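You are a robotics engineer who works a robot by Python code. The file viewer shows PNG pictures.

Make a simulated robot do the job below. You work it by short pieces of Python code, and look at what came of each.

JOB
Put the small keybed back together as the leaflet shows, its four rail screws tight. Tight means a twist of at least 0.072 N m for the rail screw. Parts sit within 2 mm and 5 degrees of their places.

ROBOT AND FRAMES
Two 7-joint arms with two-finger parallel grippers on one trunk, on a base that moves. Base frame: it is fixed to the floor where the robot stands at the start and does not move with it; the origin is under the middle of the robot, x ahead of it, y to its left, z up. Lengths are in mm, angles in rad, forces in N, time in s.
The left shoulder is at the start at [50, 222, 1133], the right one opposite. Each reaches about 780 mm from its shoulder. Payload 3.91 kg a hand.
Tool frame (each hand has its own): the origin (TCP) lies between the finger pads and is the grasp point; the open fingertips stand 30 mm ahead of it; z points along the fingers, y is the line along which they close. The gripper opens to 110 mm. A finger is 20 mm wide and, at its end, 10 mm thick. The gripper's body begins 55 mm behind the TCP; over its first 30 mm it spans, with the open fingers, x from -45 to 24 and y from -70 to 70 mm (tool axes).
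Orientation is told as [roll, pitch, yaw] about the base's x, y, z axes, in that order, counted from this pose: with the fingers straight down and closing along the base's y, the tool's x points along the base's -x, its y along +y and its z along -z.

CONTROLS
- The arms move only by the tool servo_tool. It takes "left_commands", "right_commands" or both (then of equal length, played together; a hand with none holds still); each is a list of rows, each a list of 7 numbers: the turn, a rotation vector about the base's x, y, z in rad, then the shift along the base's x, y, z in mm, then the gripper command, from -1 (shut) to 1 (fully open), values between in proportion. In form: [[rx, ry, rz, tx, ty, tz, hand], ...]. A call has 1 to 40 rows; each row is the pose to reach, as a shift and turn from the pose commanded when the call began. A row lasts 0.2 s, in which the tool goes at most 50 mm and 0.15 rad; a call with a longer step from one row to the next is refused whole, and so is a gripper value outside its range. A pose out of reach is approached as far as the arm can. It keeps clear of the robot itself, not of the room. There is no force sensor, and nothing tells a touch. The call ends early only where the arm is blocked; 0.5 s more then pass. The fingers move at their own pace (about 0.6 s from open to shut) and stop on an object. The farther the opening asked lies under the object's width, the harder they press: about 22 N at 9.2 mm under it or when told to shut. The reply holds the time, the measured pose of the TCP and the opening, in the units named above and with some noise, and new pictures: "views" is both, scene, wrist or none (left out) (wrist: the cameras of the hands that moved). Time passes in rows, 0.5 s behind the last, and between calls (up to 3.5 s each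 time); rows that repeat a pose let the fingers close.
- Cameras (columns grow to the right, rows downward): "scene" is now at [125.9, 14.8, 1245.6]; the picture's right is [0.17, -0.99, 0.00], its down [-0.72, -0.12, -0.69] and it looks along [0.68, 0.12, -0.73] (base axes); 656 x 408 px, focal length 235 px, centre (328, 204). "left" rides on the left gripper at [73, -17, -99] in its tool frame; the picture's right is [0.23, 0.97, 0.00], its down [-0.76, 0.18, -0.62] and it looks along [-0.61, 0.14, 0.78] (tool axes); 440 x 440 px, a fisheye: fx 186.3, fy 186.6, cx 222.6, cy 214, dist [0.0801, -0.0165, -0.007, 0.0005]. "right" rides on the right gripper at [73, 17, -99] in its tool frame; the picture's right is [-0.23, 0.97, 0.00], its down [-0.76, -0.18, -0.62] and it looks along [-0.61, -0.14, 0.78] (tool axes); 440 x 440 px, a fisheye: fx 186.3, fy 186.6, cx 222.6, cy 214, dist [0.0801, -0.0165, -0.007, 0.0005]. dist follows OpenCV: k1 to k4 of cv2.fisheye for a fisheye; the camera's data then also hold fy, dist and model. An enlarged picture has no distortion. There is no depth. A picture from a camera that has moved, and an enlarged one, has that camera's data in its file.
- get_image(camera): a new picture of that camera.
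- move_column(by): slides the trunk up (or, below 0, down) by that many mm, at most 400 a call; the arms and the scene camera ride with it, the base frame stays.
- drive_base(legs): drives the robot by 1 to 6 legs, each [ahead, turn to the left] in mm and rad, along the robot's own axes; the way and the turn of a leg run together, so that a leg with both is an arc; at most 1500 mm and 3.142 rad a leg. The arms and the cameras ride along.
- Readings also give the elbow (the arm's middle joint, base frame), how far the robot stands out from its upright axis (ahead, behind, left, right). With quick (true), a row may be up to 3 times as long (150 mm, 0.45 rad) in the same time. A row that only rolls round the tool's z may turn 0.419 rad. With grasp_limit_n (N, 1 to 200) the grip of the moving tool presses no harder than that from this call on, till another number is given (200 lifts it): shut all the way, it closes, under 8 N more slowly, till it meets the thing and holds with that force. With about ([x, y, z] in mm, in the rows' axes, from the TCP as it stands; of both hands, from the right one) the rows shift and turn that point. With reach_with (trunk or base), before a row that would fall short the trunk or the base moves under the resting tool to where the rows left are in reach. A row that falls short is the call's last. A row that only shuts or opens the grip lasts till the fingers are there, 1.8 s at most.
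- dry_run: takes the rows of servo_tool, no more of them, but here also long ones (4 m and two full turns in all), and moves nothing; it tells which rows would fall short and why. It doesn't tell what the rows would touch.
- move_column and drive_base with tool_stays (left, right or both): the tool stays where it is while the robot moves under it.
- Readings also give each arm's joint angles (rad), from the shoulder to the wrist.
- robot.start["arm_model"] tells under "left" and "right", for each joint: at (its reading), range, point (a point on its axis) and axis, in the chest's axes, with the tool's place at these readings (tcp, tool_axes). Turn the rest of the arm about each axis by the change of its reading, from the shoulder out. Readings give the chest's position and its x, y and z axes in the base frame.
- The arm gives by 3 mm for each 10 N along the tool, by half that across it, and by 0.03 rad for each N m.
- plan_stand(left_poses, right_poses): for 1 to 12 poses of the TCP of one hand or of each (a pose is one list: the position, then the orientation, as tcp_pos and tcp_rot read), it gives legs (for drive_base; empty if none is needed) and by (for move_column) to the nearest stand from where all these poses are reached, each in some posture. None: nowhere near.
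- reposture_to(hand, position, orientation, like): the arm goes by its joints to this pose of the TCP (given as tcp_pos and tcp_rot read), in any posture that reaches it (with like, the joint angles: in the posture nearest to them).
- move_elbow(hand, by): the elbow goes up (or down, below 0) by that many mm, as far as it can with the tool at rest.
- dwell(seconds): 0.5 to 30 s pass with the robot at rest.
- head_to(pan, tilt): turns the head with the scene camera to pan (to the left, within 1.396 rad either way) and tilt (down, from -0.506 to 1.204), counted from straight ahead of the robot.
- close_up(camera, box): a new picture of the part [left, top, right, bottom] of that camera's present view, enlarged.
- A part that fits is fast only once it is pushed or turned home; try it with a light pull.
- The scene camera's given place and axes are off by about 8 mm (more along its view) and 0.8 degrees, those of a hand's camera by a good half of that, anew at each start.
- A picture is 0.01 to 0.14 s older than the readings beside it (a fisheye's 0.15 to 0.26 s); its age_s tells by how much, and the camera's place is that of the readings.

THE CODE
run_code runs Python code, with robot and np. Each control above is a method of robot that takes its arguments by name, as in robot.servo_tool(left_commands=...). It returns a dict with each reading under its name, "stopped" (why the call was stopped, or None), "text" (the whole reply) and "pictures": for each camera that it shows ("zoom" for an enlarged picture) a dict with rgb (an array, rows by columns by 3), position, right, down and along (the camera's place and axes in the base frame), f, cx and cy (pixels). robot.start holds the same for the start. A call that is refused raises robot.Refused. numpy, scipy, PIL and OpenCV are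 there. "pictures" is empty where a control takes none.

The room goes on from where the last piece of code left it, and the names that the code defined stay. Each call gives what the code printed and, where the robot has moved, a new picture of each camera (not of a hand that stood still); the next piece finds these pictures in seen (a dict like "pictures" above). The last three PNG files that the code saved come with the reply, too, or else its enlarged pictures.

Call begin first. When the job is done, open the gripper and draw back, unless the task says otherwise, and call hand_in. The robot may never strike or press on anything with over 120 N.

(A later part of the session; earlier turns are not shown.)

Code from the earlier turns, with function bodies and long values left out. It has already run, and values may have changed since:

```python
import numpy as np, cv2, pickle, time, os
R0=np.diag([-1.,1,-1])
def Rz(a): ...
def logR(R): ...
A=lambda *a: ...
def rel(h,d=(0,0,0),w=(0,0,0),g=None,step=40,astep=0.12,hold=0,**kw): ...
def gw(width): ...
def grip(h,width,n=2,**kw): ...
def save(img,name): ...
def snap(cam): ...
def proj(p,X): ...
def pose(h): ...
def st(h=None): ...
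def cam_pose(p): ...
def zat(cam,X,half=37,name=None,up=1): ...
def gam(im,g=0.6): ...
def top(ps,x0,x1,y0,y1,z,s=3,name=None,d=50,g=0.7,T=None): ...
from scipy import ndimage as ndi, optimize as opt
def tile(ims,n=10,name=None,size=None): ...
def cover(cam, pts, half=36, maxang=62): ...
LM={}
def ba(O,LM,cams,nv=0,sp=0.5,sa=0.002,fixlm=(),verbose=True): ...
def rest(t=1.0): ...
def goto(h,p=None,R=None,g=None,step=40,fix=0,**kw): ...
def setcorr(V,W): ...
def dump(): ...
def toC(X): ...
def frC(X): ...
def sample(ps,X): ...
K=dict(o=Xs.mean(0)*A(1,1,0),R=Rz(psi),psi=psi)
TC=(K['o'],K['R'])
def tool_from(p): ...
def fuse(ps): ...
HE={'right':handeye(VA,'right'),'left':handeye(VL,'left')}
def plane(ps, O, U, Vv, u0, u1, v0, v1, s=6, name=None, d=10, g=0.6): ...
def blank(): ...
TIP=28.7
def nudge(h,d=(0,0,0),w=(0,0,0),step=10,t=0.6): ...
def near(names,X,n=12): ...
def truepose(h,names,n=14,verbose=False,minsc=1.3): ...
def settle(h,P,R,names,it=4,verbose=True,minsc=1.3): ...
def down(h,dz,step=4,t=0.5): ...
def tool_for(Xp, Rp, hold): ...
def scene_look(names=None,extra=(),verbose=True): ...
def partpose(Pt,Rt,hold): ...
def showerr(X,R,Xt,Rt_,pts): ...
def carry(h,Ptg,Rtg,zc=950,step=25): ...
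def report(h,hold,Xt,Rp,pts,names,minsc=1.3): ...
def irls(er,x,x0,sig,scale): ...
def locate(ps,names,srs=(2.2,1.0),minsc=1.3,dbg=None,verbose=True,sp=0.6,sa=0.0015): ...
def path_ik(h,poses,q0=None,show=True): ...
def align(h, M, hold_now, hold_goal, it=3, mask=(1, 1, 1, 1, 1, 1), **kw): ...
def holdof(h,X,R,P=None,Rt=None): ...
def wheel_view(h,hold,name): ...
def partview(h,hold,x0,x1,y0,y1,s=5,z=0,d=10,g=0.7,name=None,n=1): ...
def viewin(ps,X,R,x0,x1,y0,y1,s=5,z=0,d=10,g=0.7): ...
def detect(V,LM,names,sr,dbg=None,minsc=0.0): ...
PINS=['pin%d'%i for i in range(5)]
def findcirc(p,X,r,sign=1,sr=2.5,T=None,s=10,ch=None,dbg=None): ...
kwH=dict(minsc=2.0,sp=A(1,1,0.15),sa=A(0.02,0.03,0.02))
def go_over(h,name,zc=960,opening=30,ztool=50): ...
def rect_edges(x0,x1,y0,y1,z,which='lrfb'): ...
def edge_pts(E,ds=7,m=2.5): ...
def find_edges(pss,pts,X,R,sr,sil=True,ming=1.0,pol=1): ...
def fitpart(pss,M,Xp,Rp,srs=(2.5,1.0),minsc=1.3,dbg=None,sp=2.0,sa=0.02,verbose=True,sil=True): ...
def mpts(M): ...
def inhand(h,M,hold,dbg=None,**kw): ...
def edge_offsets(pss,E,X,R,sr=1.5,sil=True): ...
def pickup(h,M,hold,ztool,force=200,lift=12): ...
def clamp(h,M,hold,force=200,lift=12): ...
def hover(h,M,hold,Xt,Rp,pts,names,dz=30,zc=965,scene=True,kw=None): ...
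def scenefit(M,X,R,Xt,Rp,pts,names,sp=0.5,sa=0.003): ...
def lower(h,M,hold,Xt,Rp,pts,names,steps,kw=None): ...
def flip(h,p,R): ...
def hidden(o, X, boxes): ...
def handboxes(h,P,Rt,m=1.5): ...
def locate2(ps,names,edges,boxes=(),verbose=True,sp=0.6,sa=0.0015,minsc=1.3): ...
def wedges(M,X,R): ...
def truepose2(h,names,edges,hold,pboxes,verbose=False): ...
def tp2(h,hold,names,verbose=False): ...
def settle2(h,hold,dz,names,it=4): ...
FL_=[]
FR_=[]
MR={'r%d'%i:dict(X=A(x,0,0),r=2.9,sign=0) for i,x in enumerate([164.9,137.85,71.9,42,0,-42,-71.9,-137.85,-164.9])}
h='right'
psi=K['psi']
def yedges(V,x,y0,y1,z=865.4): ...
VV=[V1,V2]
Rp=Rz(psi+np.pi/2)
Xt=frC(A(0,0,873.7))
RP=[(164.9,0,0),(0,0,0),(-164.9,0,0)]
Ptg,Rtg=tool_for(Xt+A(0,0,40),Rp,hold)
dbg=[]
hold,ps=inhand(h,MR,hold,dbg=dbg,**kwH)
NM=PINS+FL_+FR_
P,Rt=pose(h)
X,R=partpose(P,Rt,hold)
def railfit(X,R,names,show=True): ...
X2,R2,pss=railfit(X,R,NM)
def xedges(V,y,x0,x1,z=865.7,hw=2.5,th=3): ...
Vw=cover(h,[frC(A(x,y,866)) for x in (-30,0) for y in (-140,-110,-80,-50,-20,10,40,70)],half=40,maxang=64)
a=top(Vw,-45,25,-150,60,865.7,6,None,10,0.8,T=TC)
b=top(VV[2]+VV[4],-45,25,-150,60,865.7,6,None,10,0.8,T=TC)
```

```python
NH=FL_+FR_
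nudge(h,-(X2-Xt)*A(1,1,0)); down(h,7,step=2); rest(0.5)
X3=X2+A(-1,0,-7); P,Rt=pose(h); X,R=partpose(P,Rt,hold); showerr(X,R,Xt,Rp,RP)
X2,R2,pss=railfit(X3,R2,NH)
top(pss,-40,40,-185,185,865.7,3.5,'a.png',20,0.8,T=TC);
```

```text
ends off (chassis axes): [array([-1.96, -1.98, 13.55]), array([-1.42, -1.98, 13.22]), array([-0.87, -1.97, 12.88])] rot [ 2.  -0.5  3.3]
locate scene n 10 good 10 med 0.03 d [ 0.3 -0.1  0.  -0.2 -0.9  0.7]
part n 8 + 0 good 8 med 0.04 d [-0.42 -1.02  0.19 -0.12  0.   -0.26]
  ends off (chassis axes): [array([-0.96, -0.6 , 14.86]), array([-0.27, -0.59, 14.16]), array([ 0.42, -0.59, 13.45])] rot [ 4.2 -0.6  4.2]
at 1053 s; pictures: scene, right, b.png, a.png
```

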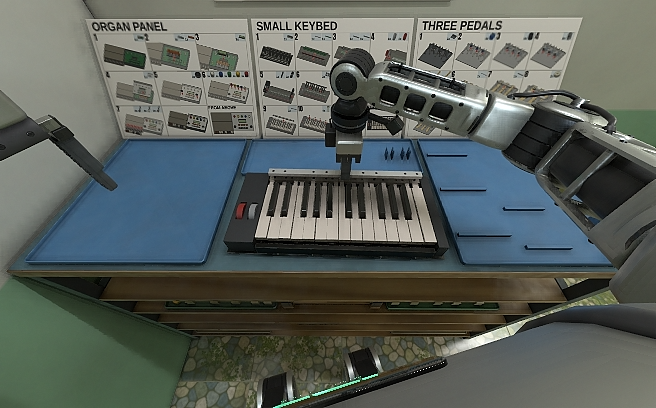

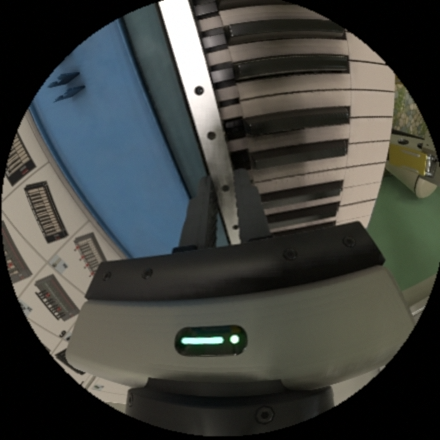

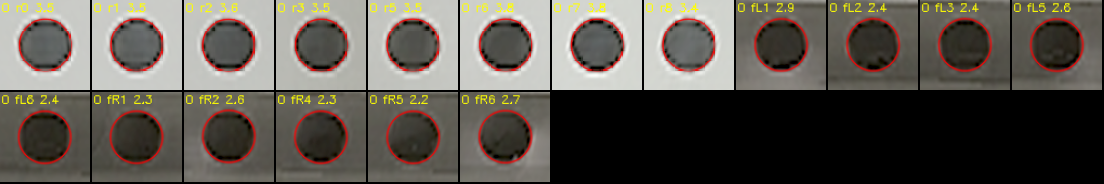

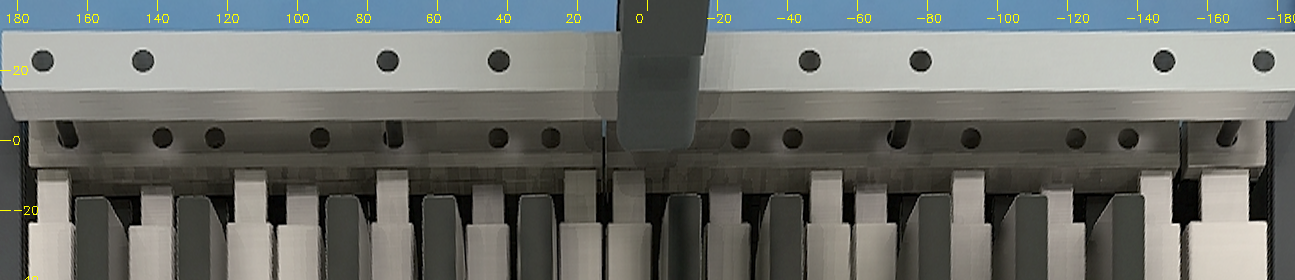

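```python
Xc,Rc_=X2,R2
for dz in (8,3,2):
    down(h,dz,step=1.5); hold,_=inhand(h,MR,hold,srs=(1.5,0.8),**kwH); print(hold[0],logR(R0.T@hold[1])*1e3)
    P,Rt=pose(h); X,R=partpose(P,Rt,hold); showerr(X,R,Xt,Rp,RP)
    c=pss[0]['corr'].copy(); Xc=Xc-A(0,0,dz); ps2=cover('scene',[Xc+Rc_@q for q in mpts(MR)],half=37); locate(ps2,NH,verbose=False) if False else None
    for q in ps2: q['corr']=c
    Xc,Rc_=fitpart(ps2,MR,Xc,Rc_,minsc=1.6,sp=0.8,sa=0.004,srs=(2.2,1.0)); showerr(Xc,Rc_,Xt,Rp,RP)
plane(ps2,frC(A(-8,0,0)),-K['R'][:,1],A(0,0,1),-185,185,850,895,3.5,'a.png',20);
```

```text
part n 4 + 0 good 4 med 0.02 d [-0.03  0.01 -0.01  0.08 -0.01  0.97]
[-0.561 -0.147 21.294] [ 0.555  3.888 -1.561]
  ends off (chassis axes): [array([-2.01, -1.08,  5.56]), array([-1.31, -1.08,  5.21]), array([-0.61, -1.08,  4.86])] rot [ 2.1 -0.5  4.3]
part n 8 + 0 good 8 med 0.03 d [ 0.14  0.74 -0.05  0.77 -0.03  0.86]
  ends off (chassis axes): [array([-0.99,  0.14,  6.93]), array([-0.16,  0.15,  6.1 ]), array([0.68, 0.15, 5.27])] rot [ 5.  -0.6  5. ]
part n 4 + 0 good 4 med 0.02 d [-0.   -0.   -0.01  0.21 -0.02  0.03]
[-0.557 -0.147 21.306] [ 0.545  3.673 -1.533]
  ends off (chassis axes): [array([-0.76, -0.31,  3.38]), array([-0.38, -0.31,  3.  ]), array([-0.  , -0.31,  2.61])] rot [ 2.3 -0.5  2.3]
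part n 8 + 0 good 8 med 0.02 d [ 0.23  0.14  0.25 -0.32  0.01 -0.75]
  ends off (chassis axes): [array([-0.64,  0.29,  4.13]), array([0.07, 0.3 , 3.35]), array([0.78, 0.3 , 2.57])] rot [ 4.7 -0.6  4.3]
part n 4 + 0 good 4 med 0.02 d [ 0.01  0.02 -0.   -0.16  0.01 -0.09]
[-0.574 -0.157 21.31 ] [ 0.552  3.83  -1.62 ]
  ends off (chassis axes): [array([-1.09, -1.96,  1.55]), array([-0.73, -1.96,  1.19]), array([-0.36, -1.96,  0.84])] rot [ 2.2 -0.5  2.2]
part n 8 + 0 good 8 med 0.03 d [-0.14 -0.84 -0.24 -0.12  0.01 -1.07]
  ends off (chassis axes): [array([-0.57, -0.55,  1.87]), array([-0.04, -0.54,  1.11]), array([ 0.49, -0.54,  0.35])] rot [ 4.6 -0.6  3.2]
at 1057 s; pictures: scene, right, a.png
```

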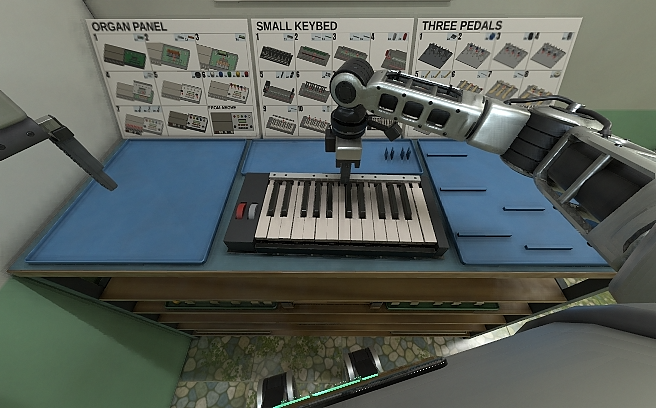

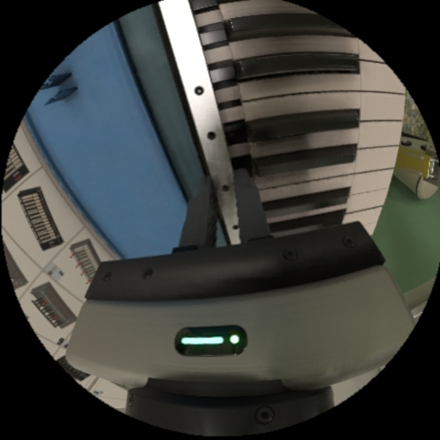

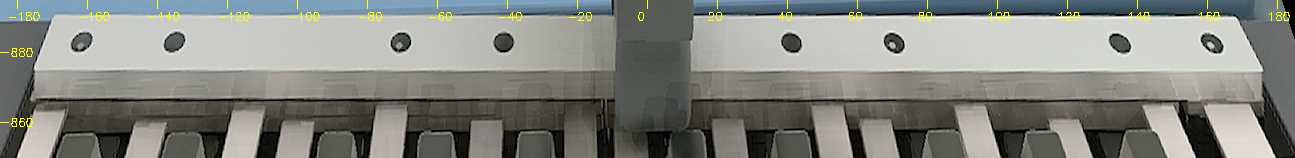

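```python
down(h,1,step=1); grip(h,20.5,n=3); rest(0.5); st(h)
rel(h,[0,0,14],step=2); rel(h,[0,0,40],g=gw(60),step=10); rest(); st(h)
ps2=cover('scene',[Xt+Rp@q for q in mpts(MR)],half=37)
for q in ps2: q['corr']=c
Xc,Rc_=fitpart(ps2,MR,Xt,Rp,minsc=1.6,sp=0.8,sa=0.004,srs=(2.2,1.0)); showerr(Xc,Rc_,Xt,Rp,RP)
plane(ps2,frC(A(-8,0,0)),-K['R'][:,1],A(0,0,1),-185,185,850,895,3.5,'a.png',20);
```

```text
right [505.4 -28.6 894.9] [-0.001 -0.004  1.539] w 20.5 q [ 1.2   0.57 -1.26  1.56  1.26 -1.66 -0.38] elb [ 376. -287. 1064.]
right [504.3 -28.5 949.4] [ 0.001 -0.004  1.539] w 60.2 q [ 1.28  0.57 -1.21  1.58  1.33 -1.77 -0.35] elb [ 382. -285. 1089.]
part n 9 + 0 good 9 med 0.04 d [ 0.1  -0.65 -0.07 -0.89  0.03  3.71]
  ends off (chassis axes): [array([-0.49, -0.65, -0.22]), array([ 0.12, -0.65, -0.07]), array([ 0.74, -0.64,  0.08])] rot [-0.9  0.   3.7]
at 1064 s; pictures: scene, right, a.png
```

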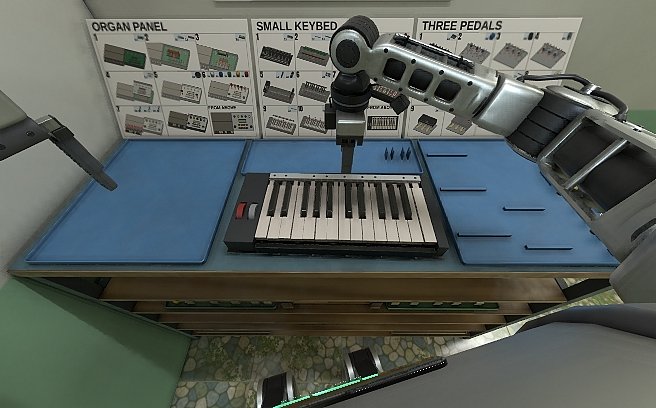

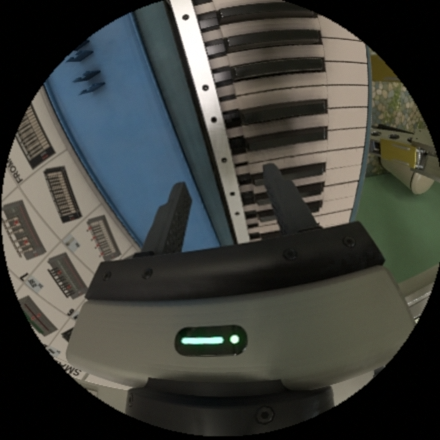

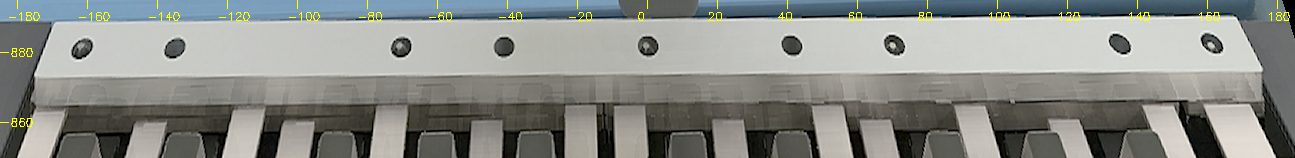

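```python
RL=[]
for i,(k,m) in enumerate(MR.items()):
    LM['R%d'%i]=dict(X=Xc+Rc_@m['X'],r=2.95,sign=0); RL.append('R%d'%i)
SH=[137.85,42.0,-42.0,-137.85]
VR=[]; ims=[]
for y,yaw in [(-137.85,np.pi/2),(-42,np.pi/2),(42,0),(137.85,0)]:
    Rt=Rz(psi+yaw)@R0; P=frC(A(0,y,1012))-Rt@HE[h][0]
    goto(h,[P[0],P[1],925],Rt,step=20); goto(h,P,Rt,step=10); rest()
    V=cover(h,[LM[k]['X'] for k in RL if abs(toC(LM[k]['X'])[1]-y)<150],half=37,maxang=62); locate(V,RL,minsc=1.5); VR.append(V)
    z=zat(h,frC(A(0,y,865)),half=18); z['corr']=V[0]['corr']; V.append(z); print(toC(cam_pose(z)[0]))
    im=top([z],-6,6,y-6,y+6,860,30,None,2,0.45,T=TC); ims.append(im)
tile(ims,4,'a.png'); st(h)
```

```text
locate right n 5 good 5 med 0.03 d [ 0.1  0.3  0.2  0.3 -0.1  0.3]
[   0.989 -136.941 1013.105]
locate right n 5 good 5 med 0.03 d [-0.   0.4  1.1  0.8  0.  -0.3]
[   1.106  -42.915 1012.237]
locate right n 8 good 8 med 0.04 d [ 0.1  0.7  1.2 -0.6 -0.  -0.7]
[   1.154   42.385 1012.261]
locate right n 6 good 6 med 0.03 d [ 0.2  0.1  0.7 -0.8 -0.1  0. ]
[   1.746  136.937 1013.198]
right [584.2  92.  910.4] [-0.     0.002 -0.034] w 60.2 q [ 1.34 -0.02 -1.14  0.64  1.09 -1.63  0.87] elb [ 379. -112. 1092.]
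at 1078 s; pictures: scene, right, a.png
```

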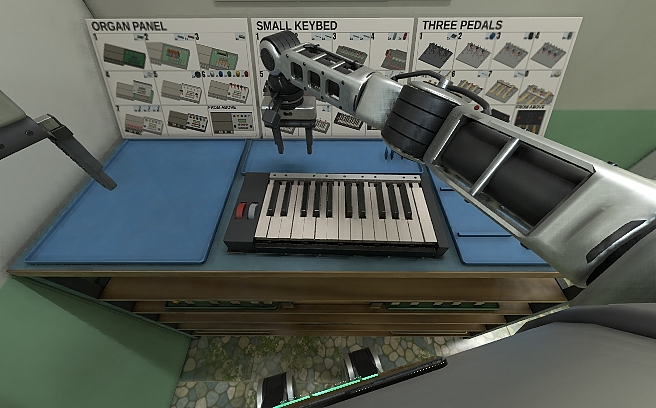

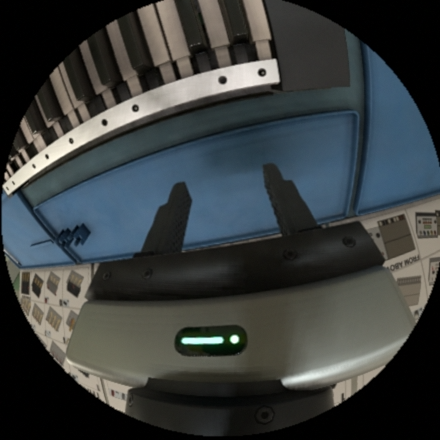

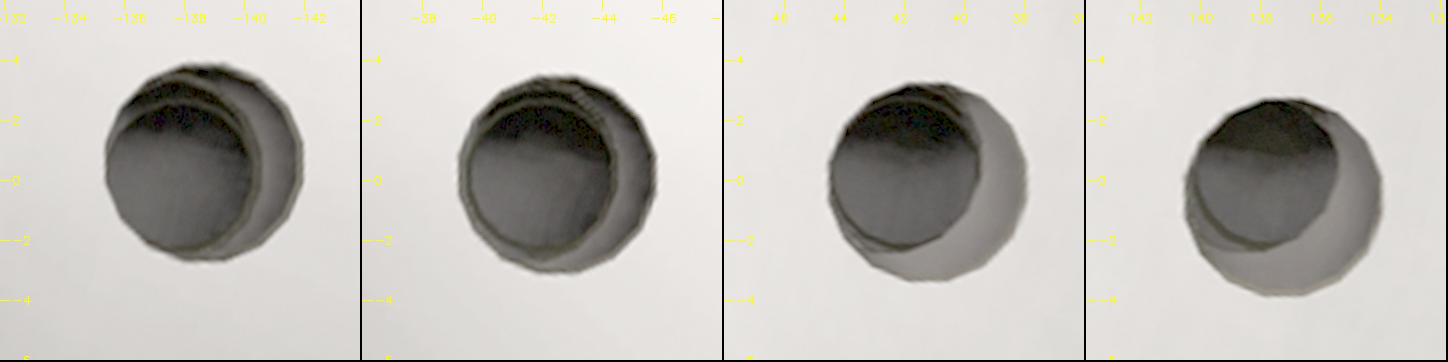

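```python
dbg=[]; O=detect(VR,LM,PINS+RL,1.2,dbg,1.5); tile(dbg,14,'b.png',size=80)
for k in RL: print(k,toC(LM[k]['X']).round(2))
rel(h,[0,0,60],step=25); goto(h,[430,-300,970],R0,step=35); goto(h,[400,-520,940],R0,g=gw(70),step=30); rest(); st(h)
SC0=[A(x,-573,852) for x in (437,398,360,322)]
W1=cover(h,SC0+[s-A(0,0,25) for s in SC0],half=37,maxang=66); fuse(W1)
top(W1,300,460,-600,-540,852,6,'a.png',10,0.7);
```

```text
R0 [ -0.49 164.25 873.48]
R1 [ -0.39 137.2  873.51]
R2 [ -0.14  71.25 873.56]
R3 [ -0.03  41.35 873.59]
R4 [  0.12  -0.65 873.63]
R5 [  0.28 -42.65 873.67]
R6 [  0.39 -72.54 873.69]
R7 [   0.64 -138.49  873.75]
R8 [   0.74 -165.54  873.78]
right [ 399.9 -521.4  940.1] [ 0.002  0.003 -0.002] w 70.3 q [ 0.95  1.87 -1.22  1.61  1.74 -1.32 -0.  ] elb [ 122. -499. 1200.]
at 1085 s; pictures: scene, right, b.png, a.png
```

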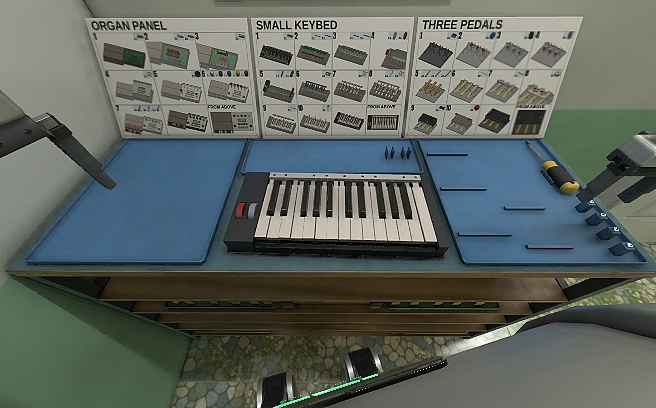

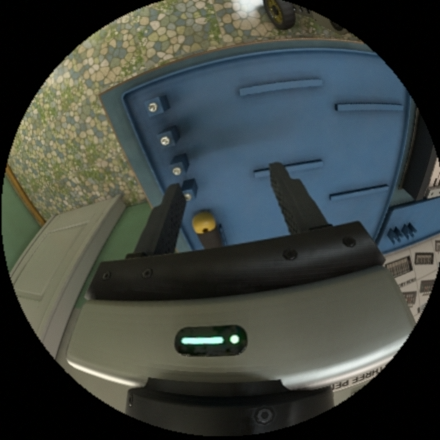

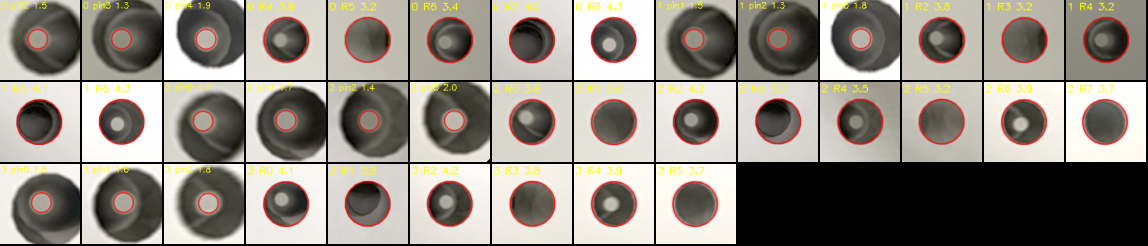

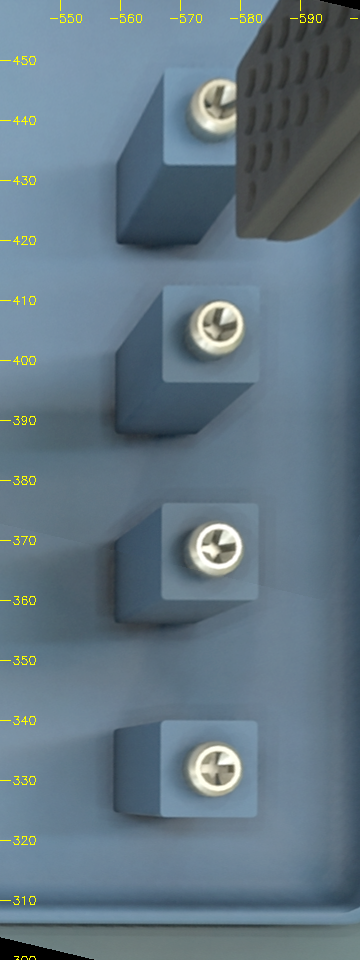

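```python
e,Wc=ba(O,LM,[],nv=len(VR),sp=0.7,sa=0.002,fixlm=PINS)
for k in RL: print(k,toC(LM[k]['X']).round(2))
SC0=[A(x,-575,853) for x in (441,405,368,332)]
SD=[A(x,-575,z) for x in (480,520,560,600,640,690) for z in (835,860)]
WS=[W1]; WD=[]
for P,yaw in [((440,-590,905),0),((385,-520,890),-np.pi/2),((520,-500,905),-np.pi/2)]:
    goto(h,[P[0],P[1],930],Rz(yaw)@R0,g=1,step=25); goto(h,P,Rz(yaw)@R0,step=15); rest(); st(h)
    V=cover(h,SC0+SD,half=30,maxang=64); fuse(V); WS.append(V)
tile([top(V,315,460,-592,-558,853,6,None,10,0.8) for V in WS],4,'a.png')
top(WS[3],470,710,-620,-530,843,4,'b.png',10,0.8);
```

```text
n 37 median 0.018 p90 0.04 per view [0.01, 0.02, 0.02, 0.02]
R0 [ -0.61 164.38 873.2 ]
R1 [ -0.5  137.36 873.17]
R2 [ -0.22  71.34 873.3 ]
R3 [ -0.09  41.35 873.32]
R4 [  0.06  -0.63 873.35]
R5 [  0.19 -42.53 873.39]
R6 [  0.3  -72.46 873.41]
R7 [   0.53 -138.37  873.32]
R8 [   0.67 -165.34  873.73]
right [ 438.9 -592.1  904.5] [-0.005 -0.006 -0.002] w 109.9 q [ 0.91  1.66 -1.21  1.14  1.74 -1.32 -0.28] elb [ 174. -493. 1160.]
right [ 385.9 -520.1  888.9] [-0.004 -0.006 -1.566] w 109.9 q [ 0.84  1.87 -1.31  1.63  1.76 -1.12  1.56] elb [ 124. -498. 1204.]
right [ 520.6 -500.4  904.3] [ 0.     0.    -1.569] w 109.9 q [ 0.96  1.39 -1.03  1.12  1.5  -1.47  1.53] elb [ 234. -467. 1125.]
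at 1097 s; pictures: scene, right, a.png, b.png
```

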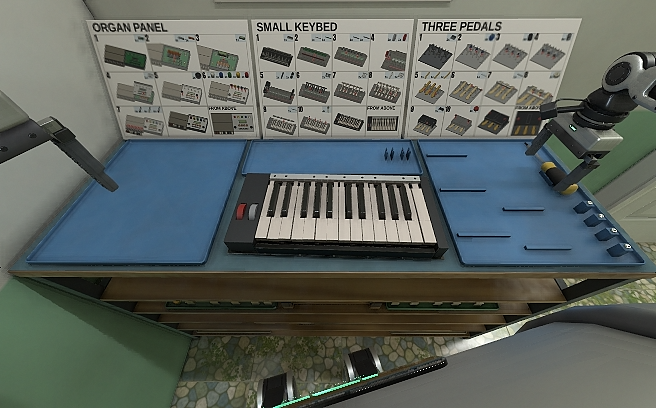

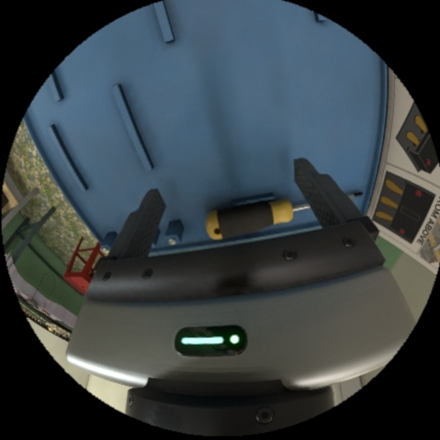

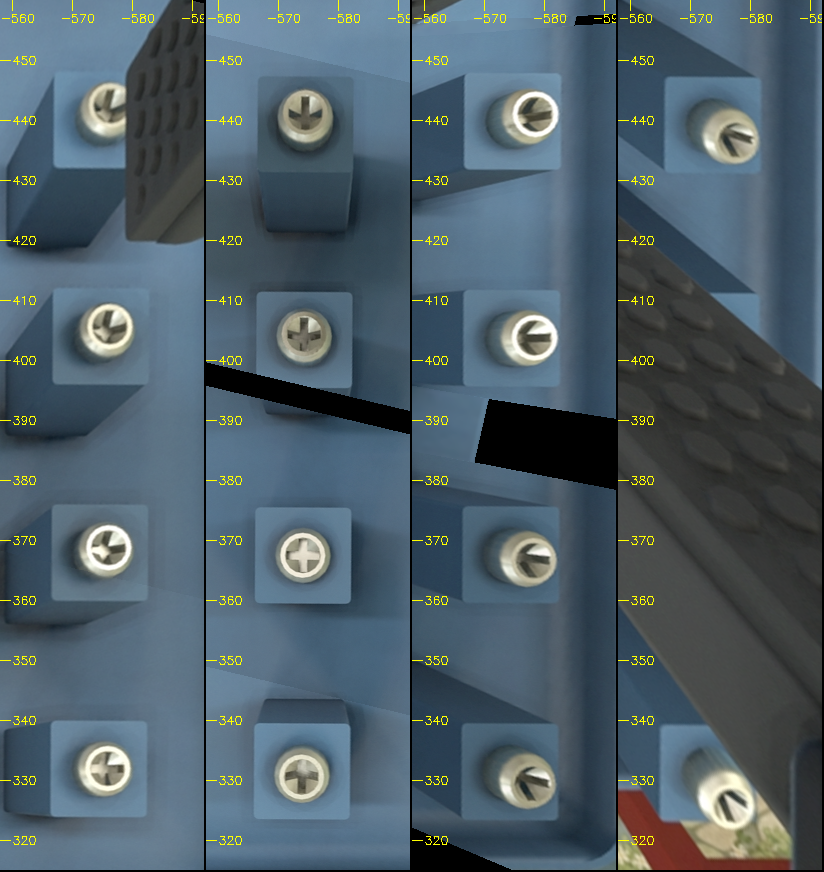

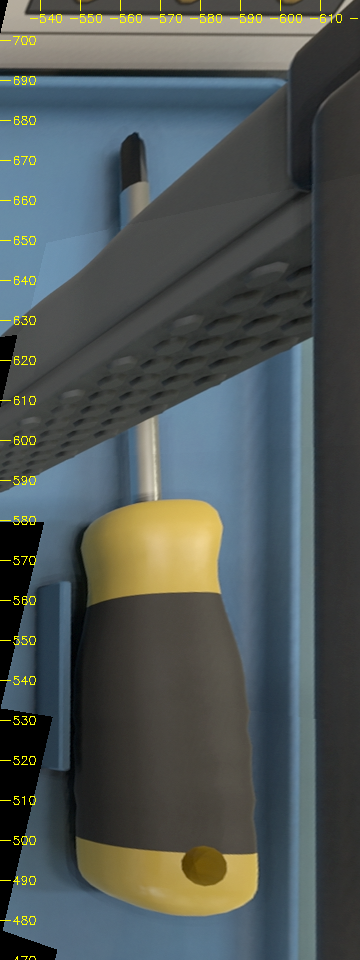

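```python
PO=[]
for i,(x,y) in enumerate([(439.7,-574.5),(403.7,-574.4),(367.6,-574.3),(331.6,-574.2)]):
    LM['po%d'%i]=dict(X=A(x,y,853),hx=8,hy=8,yaw=0,sign=0,k=0.4); PO.append('po%d'%i)
dbg=[]; O=detect(WS,LM,PO,1.8,dbg,1.0); tile(dbg,8,'b.png',size=150)
O=[o for o in O if not(o[0]==0 and o[1]=='po0') and not(o[0]==3 and o[1]!='po0')]
for V in WS:
    for q in V: q.pop('corr',None)
e,Wc=ba(O,LM,[],nv=len(WS),sp=0.7,sa=0.002); setcorr(WS,Wc)
for k in PO: print(k,LM[k]['X'].round(2))
print(e.round(2))
ims=[]
for V,k in [(WS[1],'po2'),(WS[2],'po1'),(WS[3],'po0')]:
    X=LM[k]['X']; o=cam_pose(V[0])[0]; d=(X-o); print(np.degrees(np.arctan2(np.hypot(d[0],d[1]),-d[2])))
    ims.append(top(V,-9,9,-9,9,0,24,None,2,0.9,T=(X,Rz(np.arctan2(d[1],d[0]) if k!='po2' else 0))))
tile(ims,3,'a.png');
```

```text
n 9 median 0.015 p90 0.02 per view [0.01, 0.01, 0.02, 0.02]
po0 [ 439.7  -573.4   853.53]
po1 [ 404.3  -573.4   852.87]
po2 [ 368.05 -572.88  853.77]
po3 [ 332.26 -572.64  853.91]
[0.   0.02 0.   0.02 0.01 0.02 0.02 0.02 0.02]
0.828668875444789
42.64804609950069
49.02717025226356
at 1097 s; pictures: b.png, a.png
```

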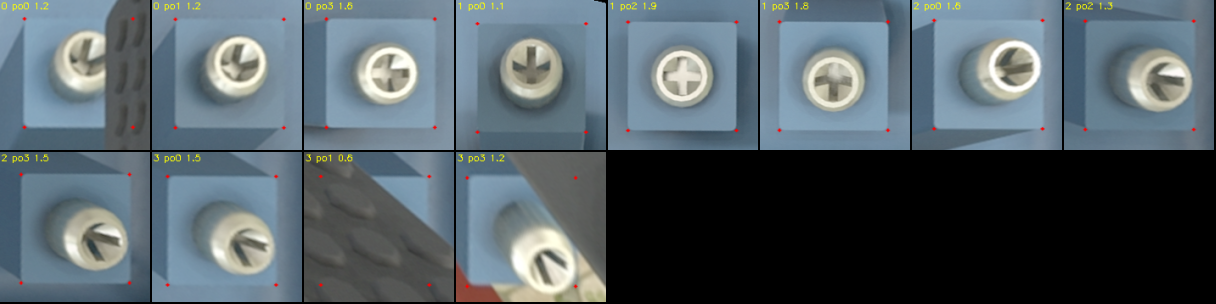

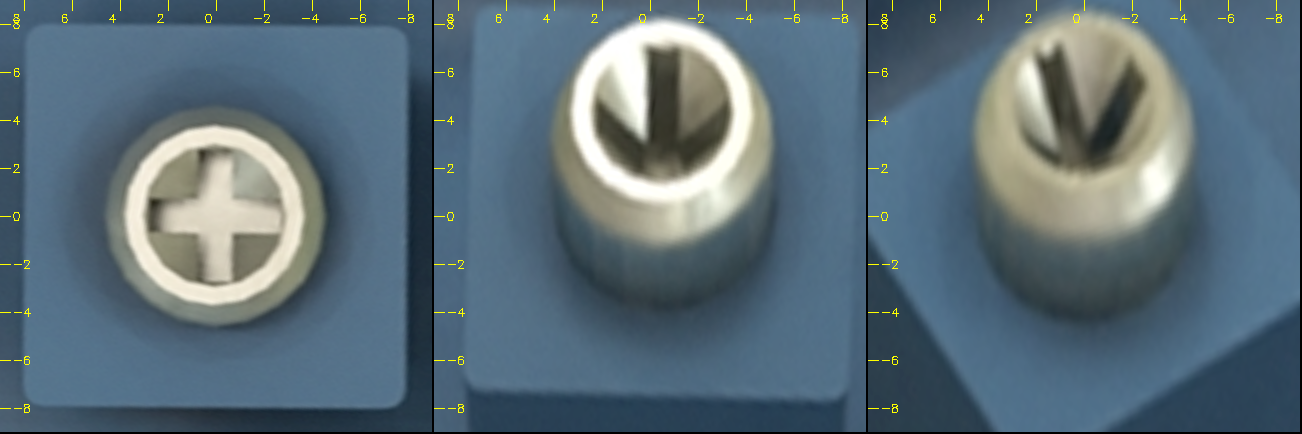

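```python
SN=[]
for i,k in enumerate(PO):
    LM[k]['X'][2]=853.7; LM['sh%d'%i]=dict(X=LM[k]['X']+A(0,0,4),r=2.9,sign=0,s=12); SN.append('sh%d'%i)
dbg=[]; O=detect(WS,LM,PO+SN,1.5,dbg,1.0); tile(dbg,10,'b.png',size=120)
O=[o for o in O if not(o[0]==0 and o[1][2]=='0') and not(o[0]==3 and o[1][2]!='0')]
for V in WS:
    for q in V: q.pop('corr',None)
e,Wc=ba(O,LM,[],nv=len(WS),sp=0.7,sa=0.002); setcorr(WS,Wc)
for k in PO+SN: print(k,LM[k]['X'].round(2))
print([(o[0],o[1],round(float(x),2)) for o,x in zip(O,e)]); print(Wc)
```

```text
n 21 median 0.104 p90 0.212 per view [0.09, 0.07, 0.17, 0.13]
po0 [ 439.64 -573.43  853.58]
po1 [ 404.03 -573.39  853.59]
po2 [ 367.98 -572.92  853.93]
po3 [ 332.27 -572.7   854.12]
sh0 [ 440.09 -573.48  857.96]
sh1 [ 403.81 -573.16  858.  ]
sh2 [ 368.08 -572.96  858.45]
sh3 [ 332.49 -572.69  858.68]
[(0, 'po1', 0.0), (0, 'po3', 0.17), (0, 'sh1', 0.07), (0, 'sh2', 0.09), (0, 'sh3', 0.14), (1, 'po0', 0.1), (1, 'po2', 0.04), (1, 'po3', 0.06), (1, 'sh0', 0.18), (1, 'sh1', 0.07), (1, 'sh2', 0.09), (1, 'sh3', 0.02), (2, 'po0', 0.21), (2, 'po2', 0.04), (2, 'po3', 0.25), (2, 'sh0', 0.36), (2, 'sh1', 0.03), (2, 'sh2', 0.17), (2, 'sh3', 0.16), (3, 'po0', 0.13), (3, 'sh0', 0.12)]
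[[-0.593 -0.326 -0.236 -0.     0.001 -0.   ]
 [ 0.649  0.129 -0.133  0.    -0.    -0.   ]
 [ 0.089  0.551  0.033  0.    -0.001  0.   ]
 [-0.133 -0.332  0.341 -0.001  0.     0.   ]]
at 1097 s; pictures: b.png
```

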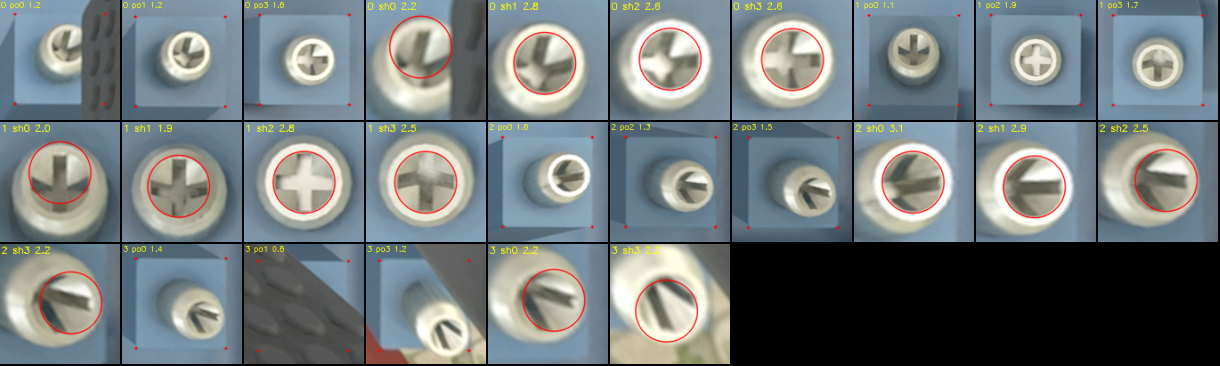

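```python
ZP=853.8
for k,s_ in zip(PO,SN):
    LM[k]['X'][2]=ZP; LM[s_]['X']=LM[k]['X']+A(0,0,4.4)
TRAY=PO+SN
def overscrew(i,names):
    X=LM[PO[i]]['X']; P=A(X[0],X[1],ZP+TIP+9)
    carry(h,P,R0,zc=930); grip(h,15); rest(); st(h)
    Pt,Rt,ps=settle(h,P,R0,names,minsc=1.3); return Pt,Rt,ps
Pt,Rt,ps=overscrew(0,TRAY); dbg=[]; detect([ps],LM,TRAY,1.0,dbg,1.0); tile(dbg,8,'b.png',size=130)
z=zat(h,LM['sh0']['X'],half=30,name='a.png',up=2)
```

```text
right [ 439.8 -572.1  891.1] [ 0.001 -0.001 -0.002] w 14.9 q [ 0.79  1.66 -1.15  1.21  1.76 -1.27 -0.22] elb [ 174. -495. 1164.]
 err [ 1.2   2.14 -0.38] [ 1.4 -1.7 -2. ]
 err [-0.3   0.63 -0.36] [ 1.3 -0.9 -1.8]
at 1106 s; pictures: scene, right, b.png, a.png
```

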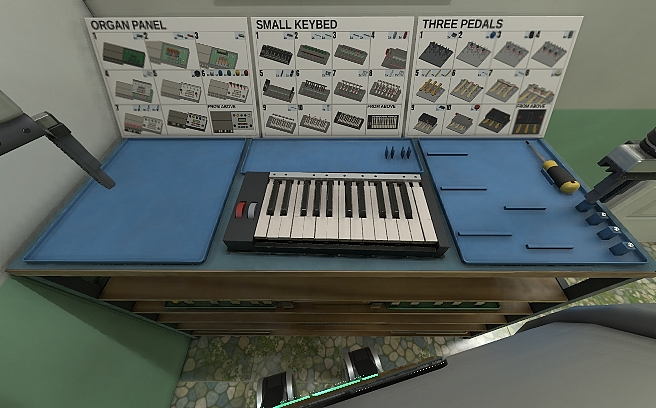

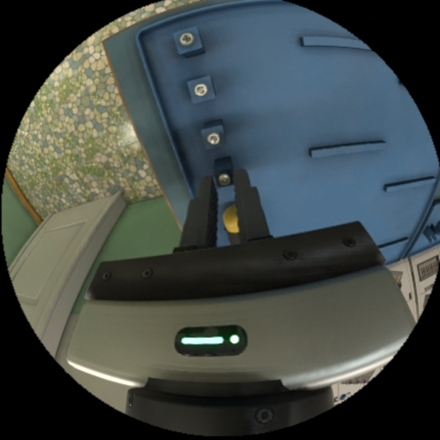

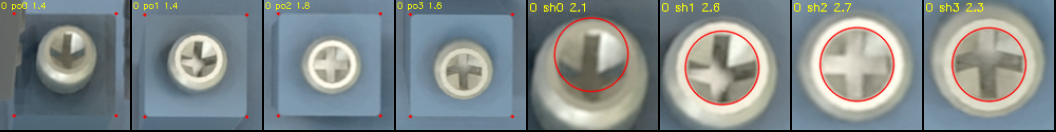

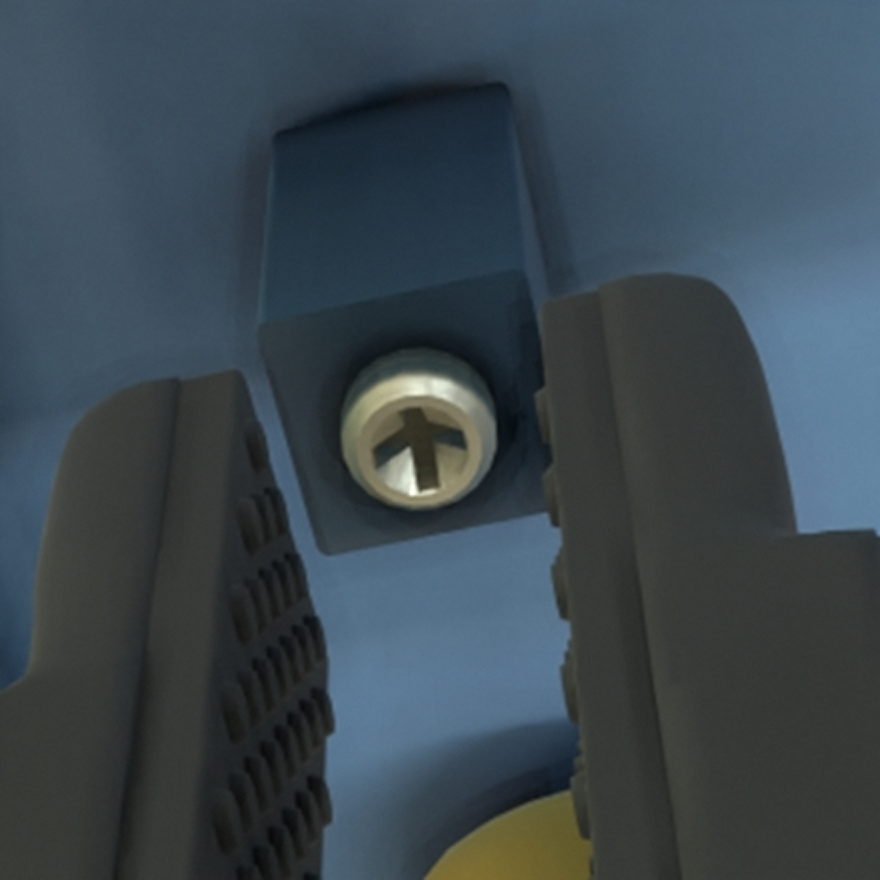

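```python
src='''
def circscore(p,X,rs,sr,s=12,Rr=None):
    X=np.asarray(X,float); h_=max(rs)+sr+1.2; n=int(h_*s); g=np.arange(-n,n+1)/s; Rr=np.eye(3) if Rr is None else Rr
    P=X-g[:,None,None]*Rr[:,0]-g[None,:,None]*Rr[:,1]
    im=sample(p,P); f=np.sqrt(im.astype(float)+4); Jxx=Jyy=Jxy=0
    for c in (f.mean(2),1.5*(f[...,2]-f[...,0])):
        gy,gx=np.gradient(ndi.gaussian_filter(c,0.1*s)*s); Jxx=Jxx+gx*gx; Jyy=Jyy+gy*gy; Jxy=Jxy+gx*gy
    tr=Jxx+Jyy; k=1/(tr+0.15)**0.9; sc=0
    for r in rs:
        m_=int((r+0.8)*s); t=np.arange(-m_,m_+1)/s; rr=np.hypot(t[:,None],t[None,:])+1e-9; w=np.exp(-.5*((rr-r)/0.1)**2); w/=w.sum(); nx=t[None,:]/rr; ny=t[:,None]/rr
        sc=sc+2*(cv2.filter2D(Jxx*k,-1,w*(nx*nx-.3))+cv2.filter2D(Jyy*k,-1,w*(ny*ny-.3))+cv2.filter2D(Jxy*k,-1,w*2*nx*ny))
    sc[np.hypot(g[:,None],g[None,:])>sr]=-9
    i,j=np.unravel_index(sc.argmax(),sc.shape)
    def sub(a,b,c): return 0 if min(a,c)<-8 else 0.5*(a-c)/(a-2*b+c)
    i=i+sub(sc[i-1,j],sc[i,j],sc[i+1,j]); j0=j; j=j+sub(sc[int(round(i)),j-1],sc[int(round(i)),j],sc[int(round(i)),j+1])
    Y=X-(i-n)/s*Rr[:,0]-(j-n)/s*Rr[:,1]; d=gam(im,0.8).copy()
    for r in rs: cv2.circle(d,(int(j*16),int(i*16)),int(r*s*16),(255,0,0),1,cv2.LINE_AA,4)
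    return Y,float(sc.max()),d
_fc2=findcirc if '_fc2' not in globals() else _fc2
def findcirc(p,X,r,sign=1,sr=2.5,T=None,s=10,ch=None,dbg=None):
    if sign!=2: return _fc2(p,X,r,sign,sr,T,s,ch,dbg)
    Y,sc,d=circscore(p,X,(2.88,3.62),sr)
    if dbg is not None: dbg.append(d)
    return Y,proj(p,Y),sc
def headin(h,z,xy=(0,0),name=None):
    # the head's top ring in tool axes, if it lies at tool height z
    p=snap(h); P,Rt=tool_from(p); X=P+Rt@A(xy[0],xy[1],z); q=zat(h,X,half=26); P,Rt=tool_from(q); X=P+Rt@A(xy[0],xy[1],z)
    Y,sc,d=circscore(q,X,(2.88,3.62),2.0,Rr=Rt@R0.T); t=Rt.T@(Y-P); print('head in tool',t.round(2),round(sc,1))
    if name: tile([q['rgb'],cv2.resize(d,(440,440))],2,name)
    return t,q
'''
open('/workdir/lib29.py','w').write(src); exec(src)
for k in SN: LM[k].update(sign=2,r=3.62)
down(h,7,step=2); X=LM['po0']['X']; P=A(X[0],X[1],ZP+TIP+1.3)
Pt,Rt,ps=settle(h,P,R0,TRAY); down(h,1,step=1); Pt,Rt,ps=truepose(h,TRAY); print(Pt-P, 'tips over post',Pt[2]-TIP-ZP)
zh=Pt[2]-ZP-4.4; t,q=headin(h,zh,name='b.png')
grip(h,0,n=3,grasp_limit_n=10); rest(); st(h)
t,q=headin(h,zh)
rel(h,[0,0,6],step=1); rest(); st(h); t,q=headin(h,zh,name='a.png')
```

```text
err [-0.07  0.62  0.16] [ 2.  -2.  -2.4]
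[-0.12   0.475 -0.715] tips over post 0.5854679419792319
head in tool [-0.07 -0.56 24.89] 3.7
right [ 438.1 -574.3  883.1] [-0.    -0.001 -0.002] w 8.0 q [ 0.78  1.65 -1.16  1.2   1.77 -1.24 -0.22] elb [ 175. -488. 1162.]
head in tool [-0.15 -0.1  24.89] 3.1
right [ 438.2 -574.6  889.3] [-0.    -0.001 -0.002] w 8.0 q [ 0.79  1.66 -1.15  1.21  1.77 -1.26 -0.22] elb [ 174. -494. 1163.]
head in tool [-0.15 -0.1  24.89] 2.8
at 1113 s; pictures: scene, right, b.png, a.png
```

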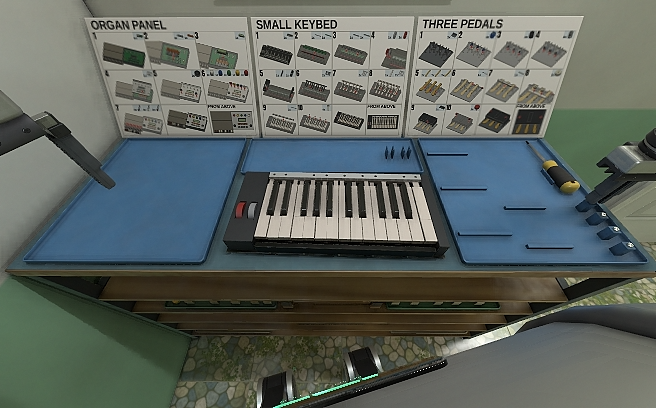

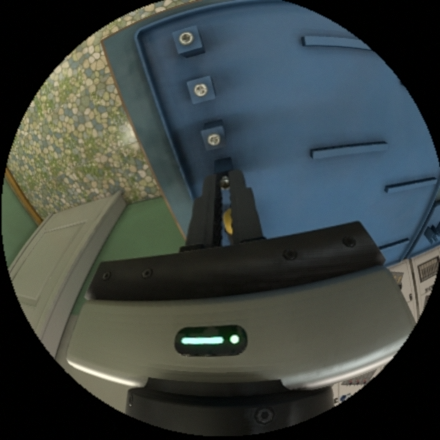

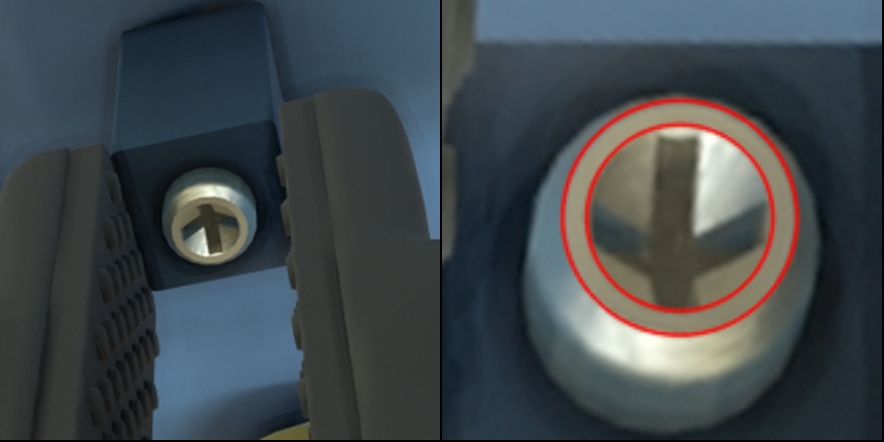

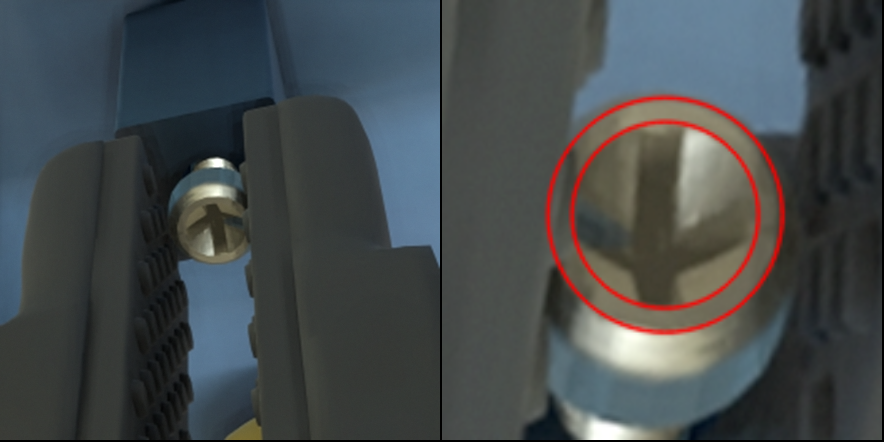

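```python
rel(h,[0,0,34],step=3); rest(0.5); t,q=headin(h,zh)
YH=42.0-84.0   # first: the hole at y=-42
Rt0=Rz(psi)@R0
P=frC(A(0,-42,873.5+zh+4.4+45)); carry(h,P,Rt0,zc=965,step=25); st(h)
Pt,Rt,ps=settle(h,P,Rt0,RL,minsc=1.5); t,q=headin(h,zh,name='b.png')
pss=scene_look(RL,extra=[Pt+Rt@A(0,0,z) for z in (20,65)])
a=plane(pss,A(Pt[0],Pt[1],Pt[2]-zh),-K['R'][:,1],A(0,0,1),-18,18,-42,8,14,None,2,0.8)
b=plane([q],A(Pt[0],Pt[1],Pt[2]-zh),-K['R'][:,1],A(0,0,1),-18,18,-42,8,14,None,2,0.8) if False else None
q['corr']=ps[0]['corr']; b=plane([q],A(Pt[0],Pt[1],Pt[2]-zh),-K['R'][:,1],A(0,0,1),-18,18,-42,8,14,None,2,0.8)
tile([a,b],2,'a.png');
```

```text
head in tool [-0.15 -0.1  24.89] 2.8
right [504.4 -67.9 948.3] [-0.006 -0.001 -0.04 ] w 8.0 q [ 1.28  0.69 -1.21  1.66  1.35 -1.76  1.19] elb [ 373. -318. 1089.]
 err [0.76 1.12 0.05] [-5.8 -1.4 -3.3]
 err [ 0.78 -0.04  0.18] [ 2.8 -1.4 -3.5]
 err [-0.13 -0.18 -0.01] [ 3.  -0.9 -3.3]
head in tool [-0.12 -0.08 24.89] 2.8
locate scene n 9 good 9 med 0.04 d [ 0.3 -0.1 -0.  -0.2 -0.6  0.9]
at 1126 s; pictures: scene, right, b.png, a.png
```

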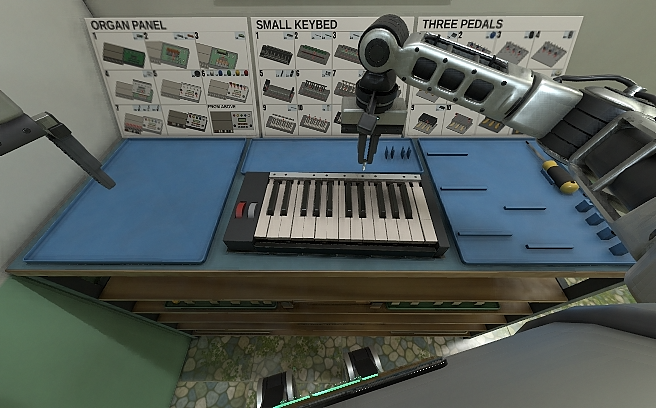

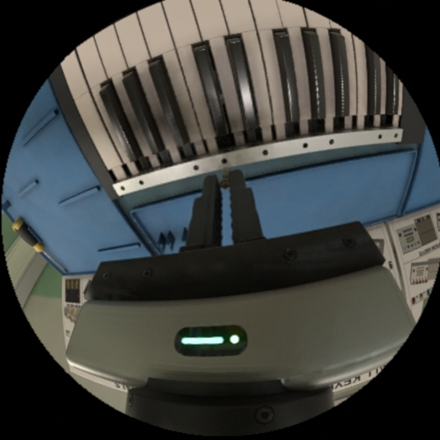

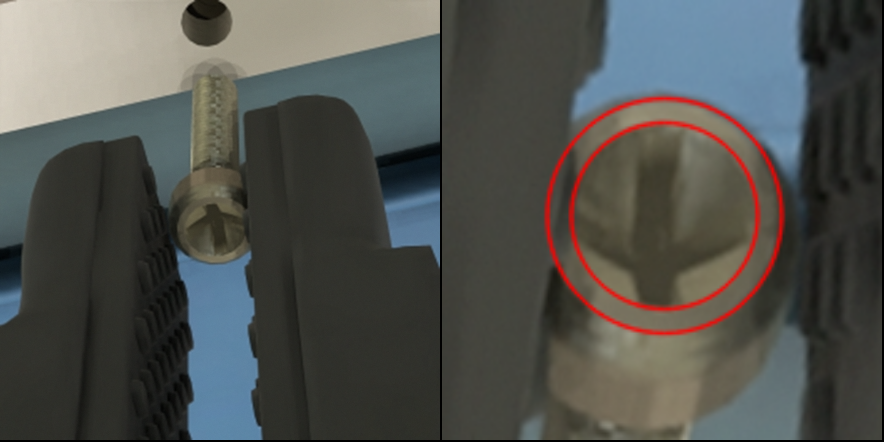

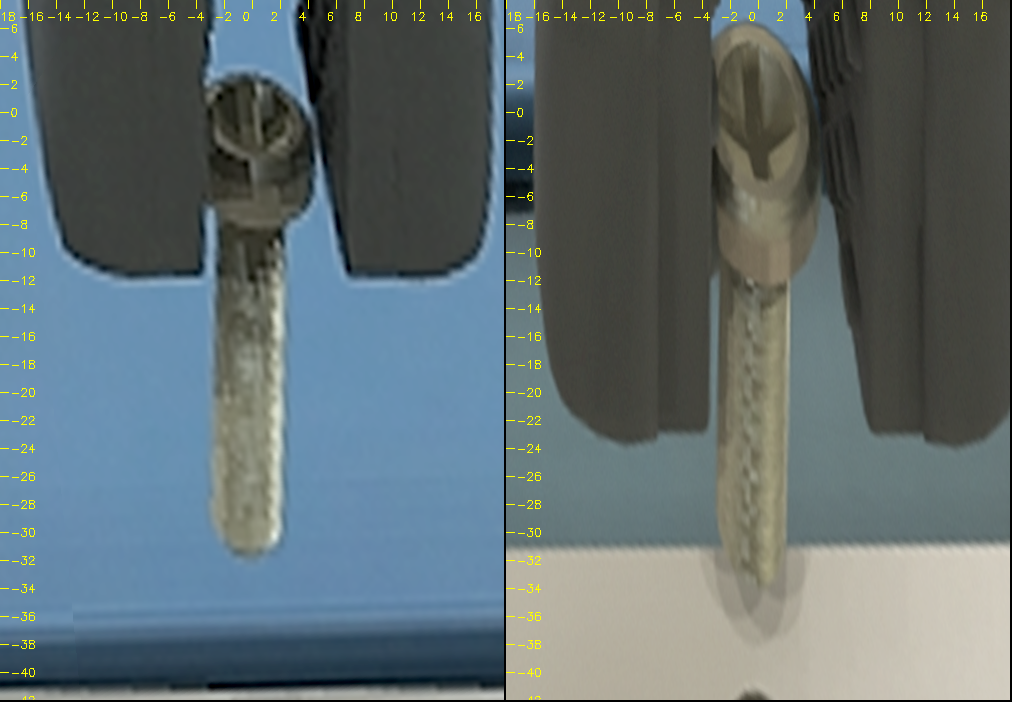

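```python
ZR=873.4; SL=25.0
def scr_state(y,Pt,Rt,zh):
    hb=toC(Pt+Rt@A(0,0,zh+4.4)); tp=toC(Pt+Rt@A(0,0,zh+4.4+SL)); print('head over rail %.2f  head xy'%(hb[2]-ZR),(hb[:2]-A(0,y)).round(2),'tip xy',(tp[:2]-A(0,y)).round(2)); return hb[2]-ZR
yh=-42.0; down(h,18,step=4)
P=frC(A(0.2,yh,ZR+zh+4.4+27)); Pt,Rt,ps=settle(h,P,Rt0,RL,minsc=1.5); scr_state(yh,Pt,Rt,zh)
for dz in (4,4,3,3):
    down(h,dz,step=1); Pt,Rt,ps=truepose(h,RL,minsc=1.5); scr_state(yh,Pt,Rt,zh); t,q=headin(h,zh,name='a.png')
```

```text
err [-0.56  0.77 -0.53] [ 2.9 -0.5 -3.5]
 err [ 0.36 -0.36 -0.4 ] [ 3.2 -1.9 -3.5]
head over rail 26.60  head xy [ 0.63 -0.25] tip xy [ 0.67 -0.17]
head over rail 22.63  head xy [ 0.78 -0.24] tip xy [ 0.8  -0.17]
head in tool [-0.12 -0.06 24.89] 2.8
head over rail 18.27  head xy [ 0.77 -0.51] tip xy [ 0.79 -0.43]
head in tool [-0.1  -0.06 24.89] 2.7
head over rail 15.39  head xy [ 0.7  -0.29] tip xy [ 0.72 -0.22]
head in tool [-0.1  -0.08 24.89] 2.7
head over rail 12.21  head xy [ 0.74 -0.26] tip xy [ 0.77 -0.18]
head in tool [-0.1  -0.07 24.89] 2.7
at 1135 s; pictures: scene, right, a.png
```

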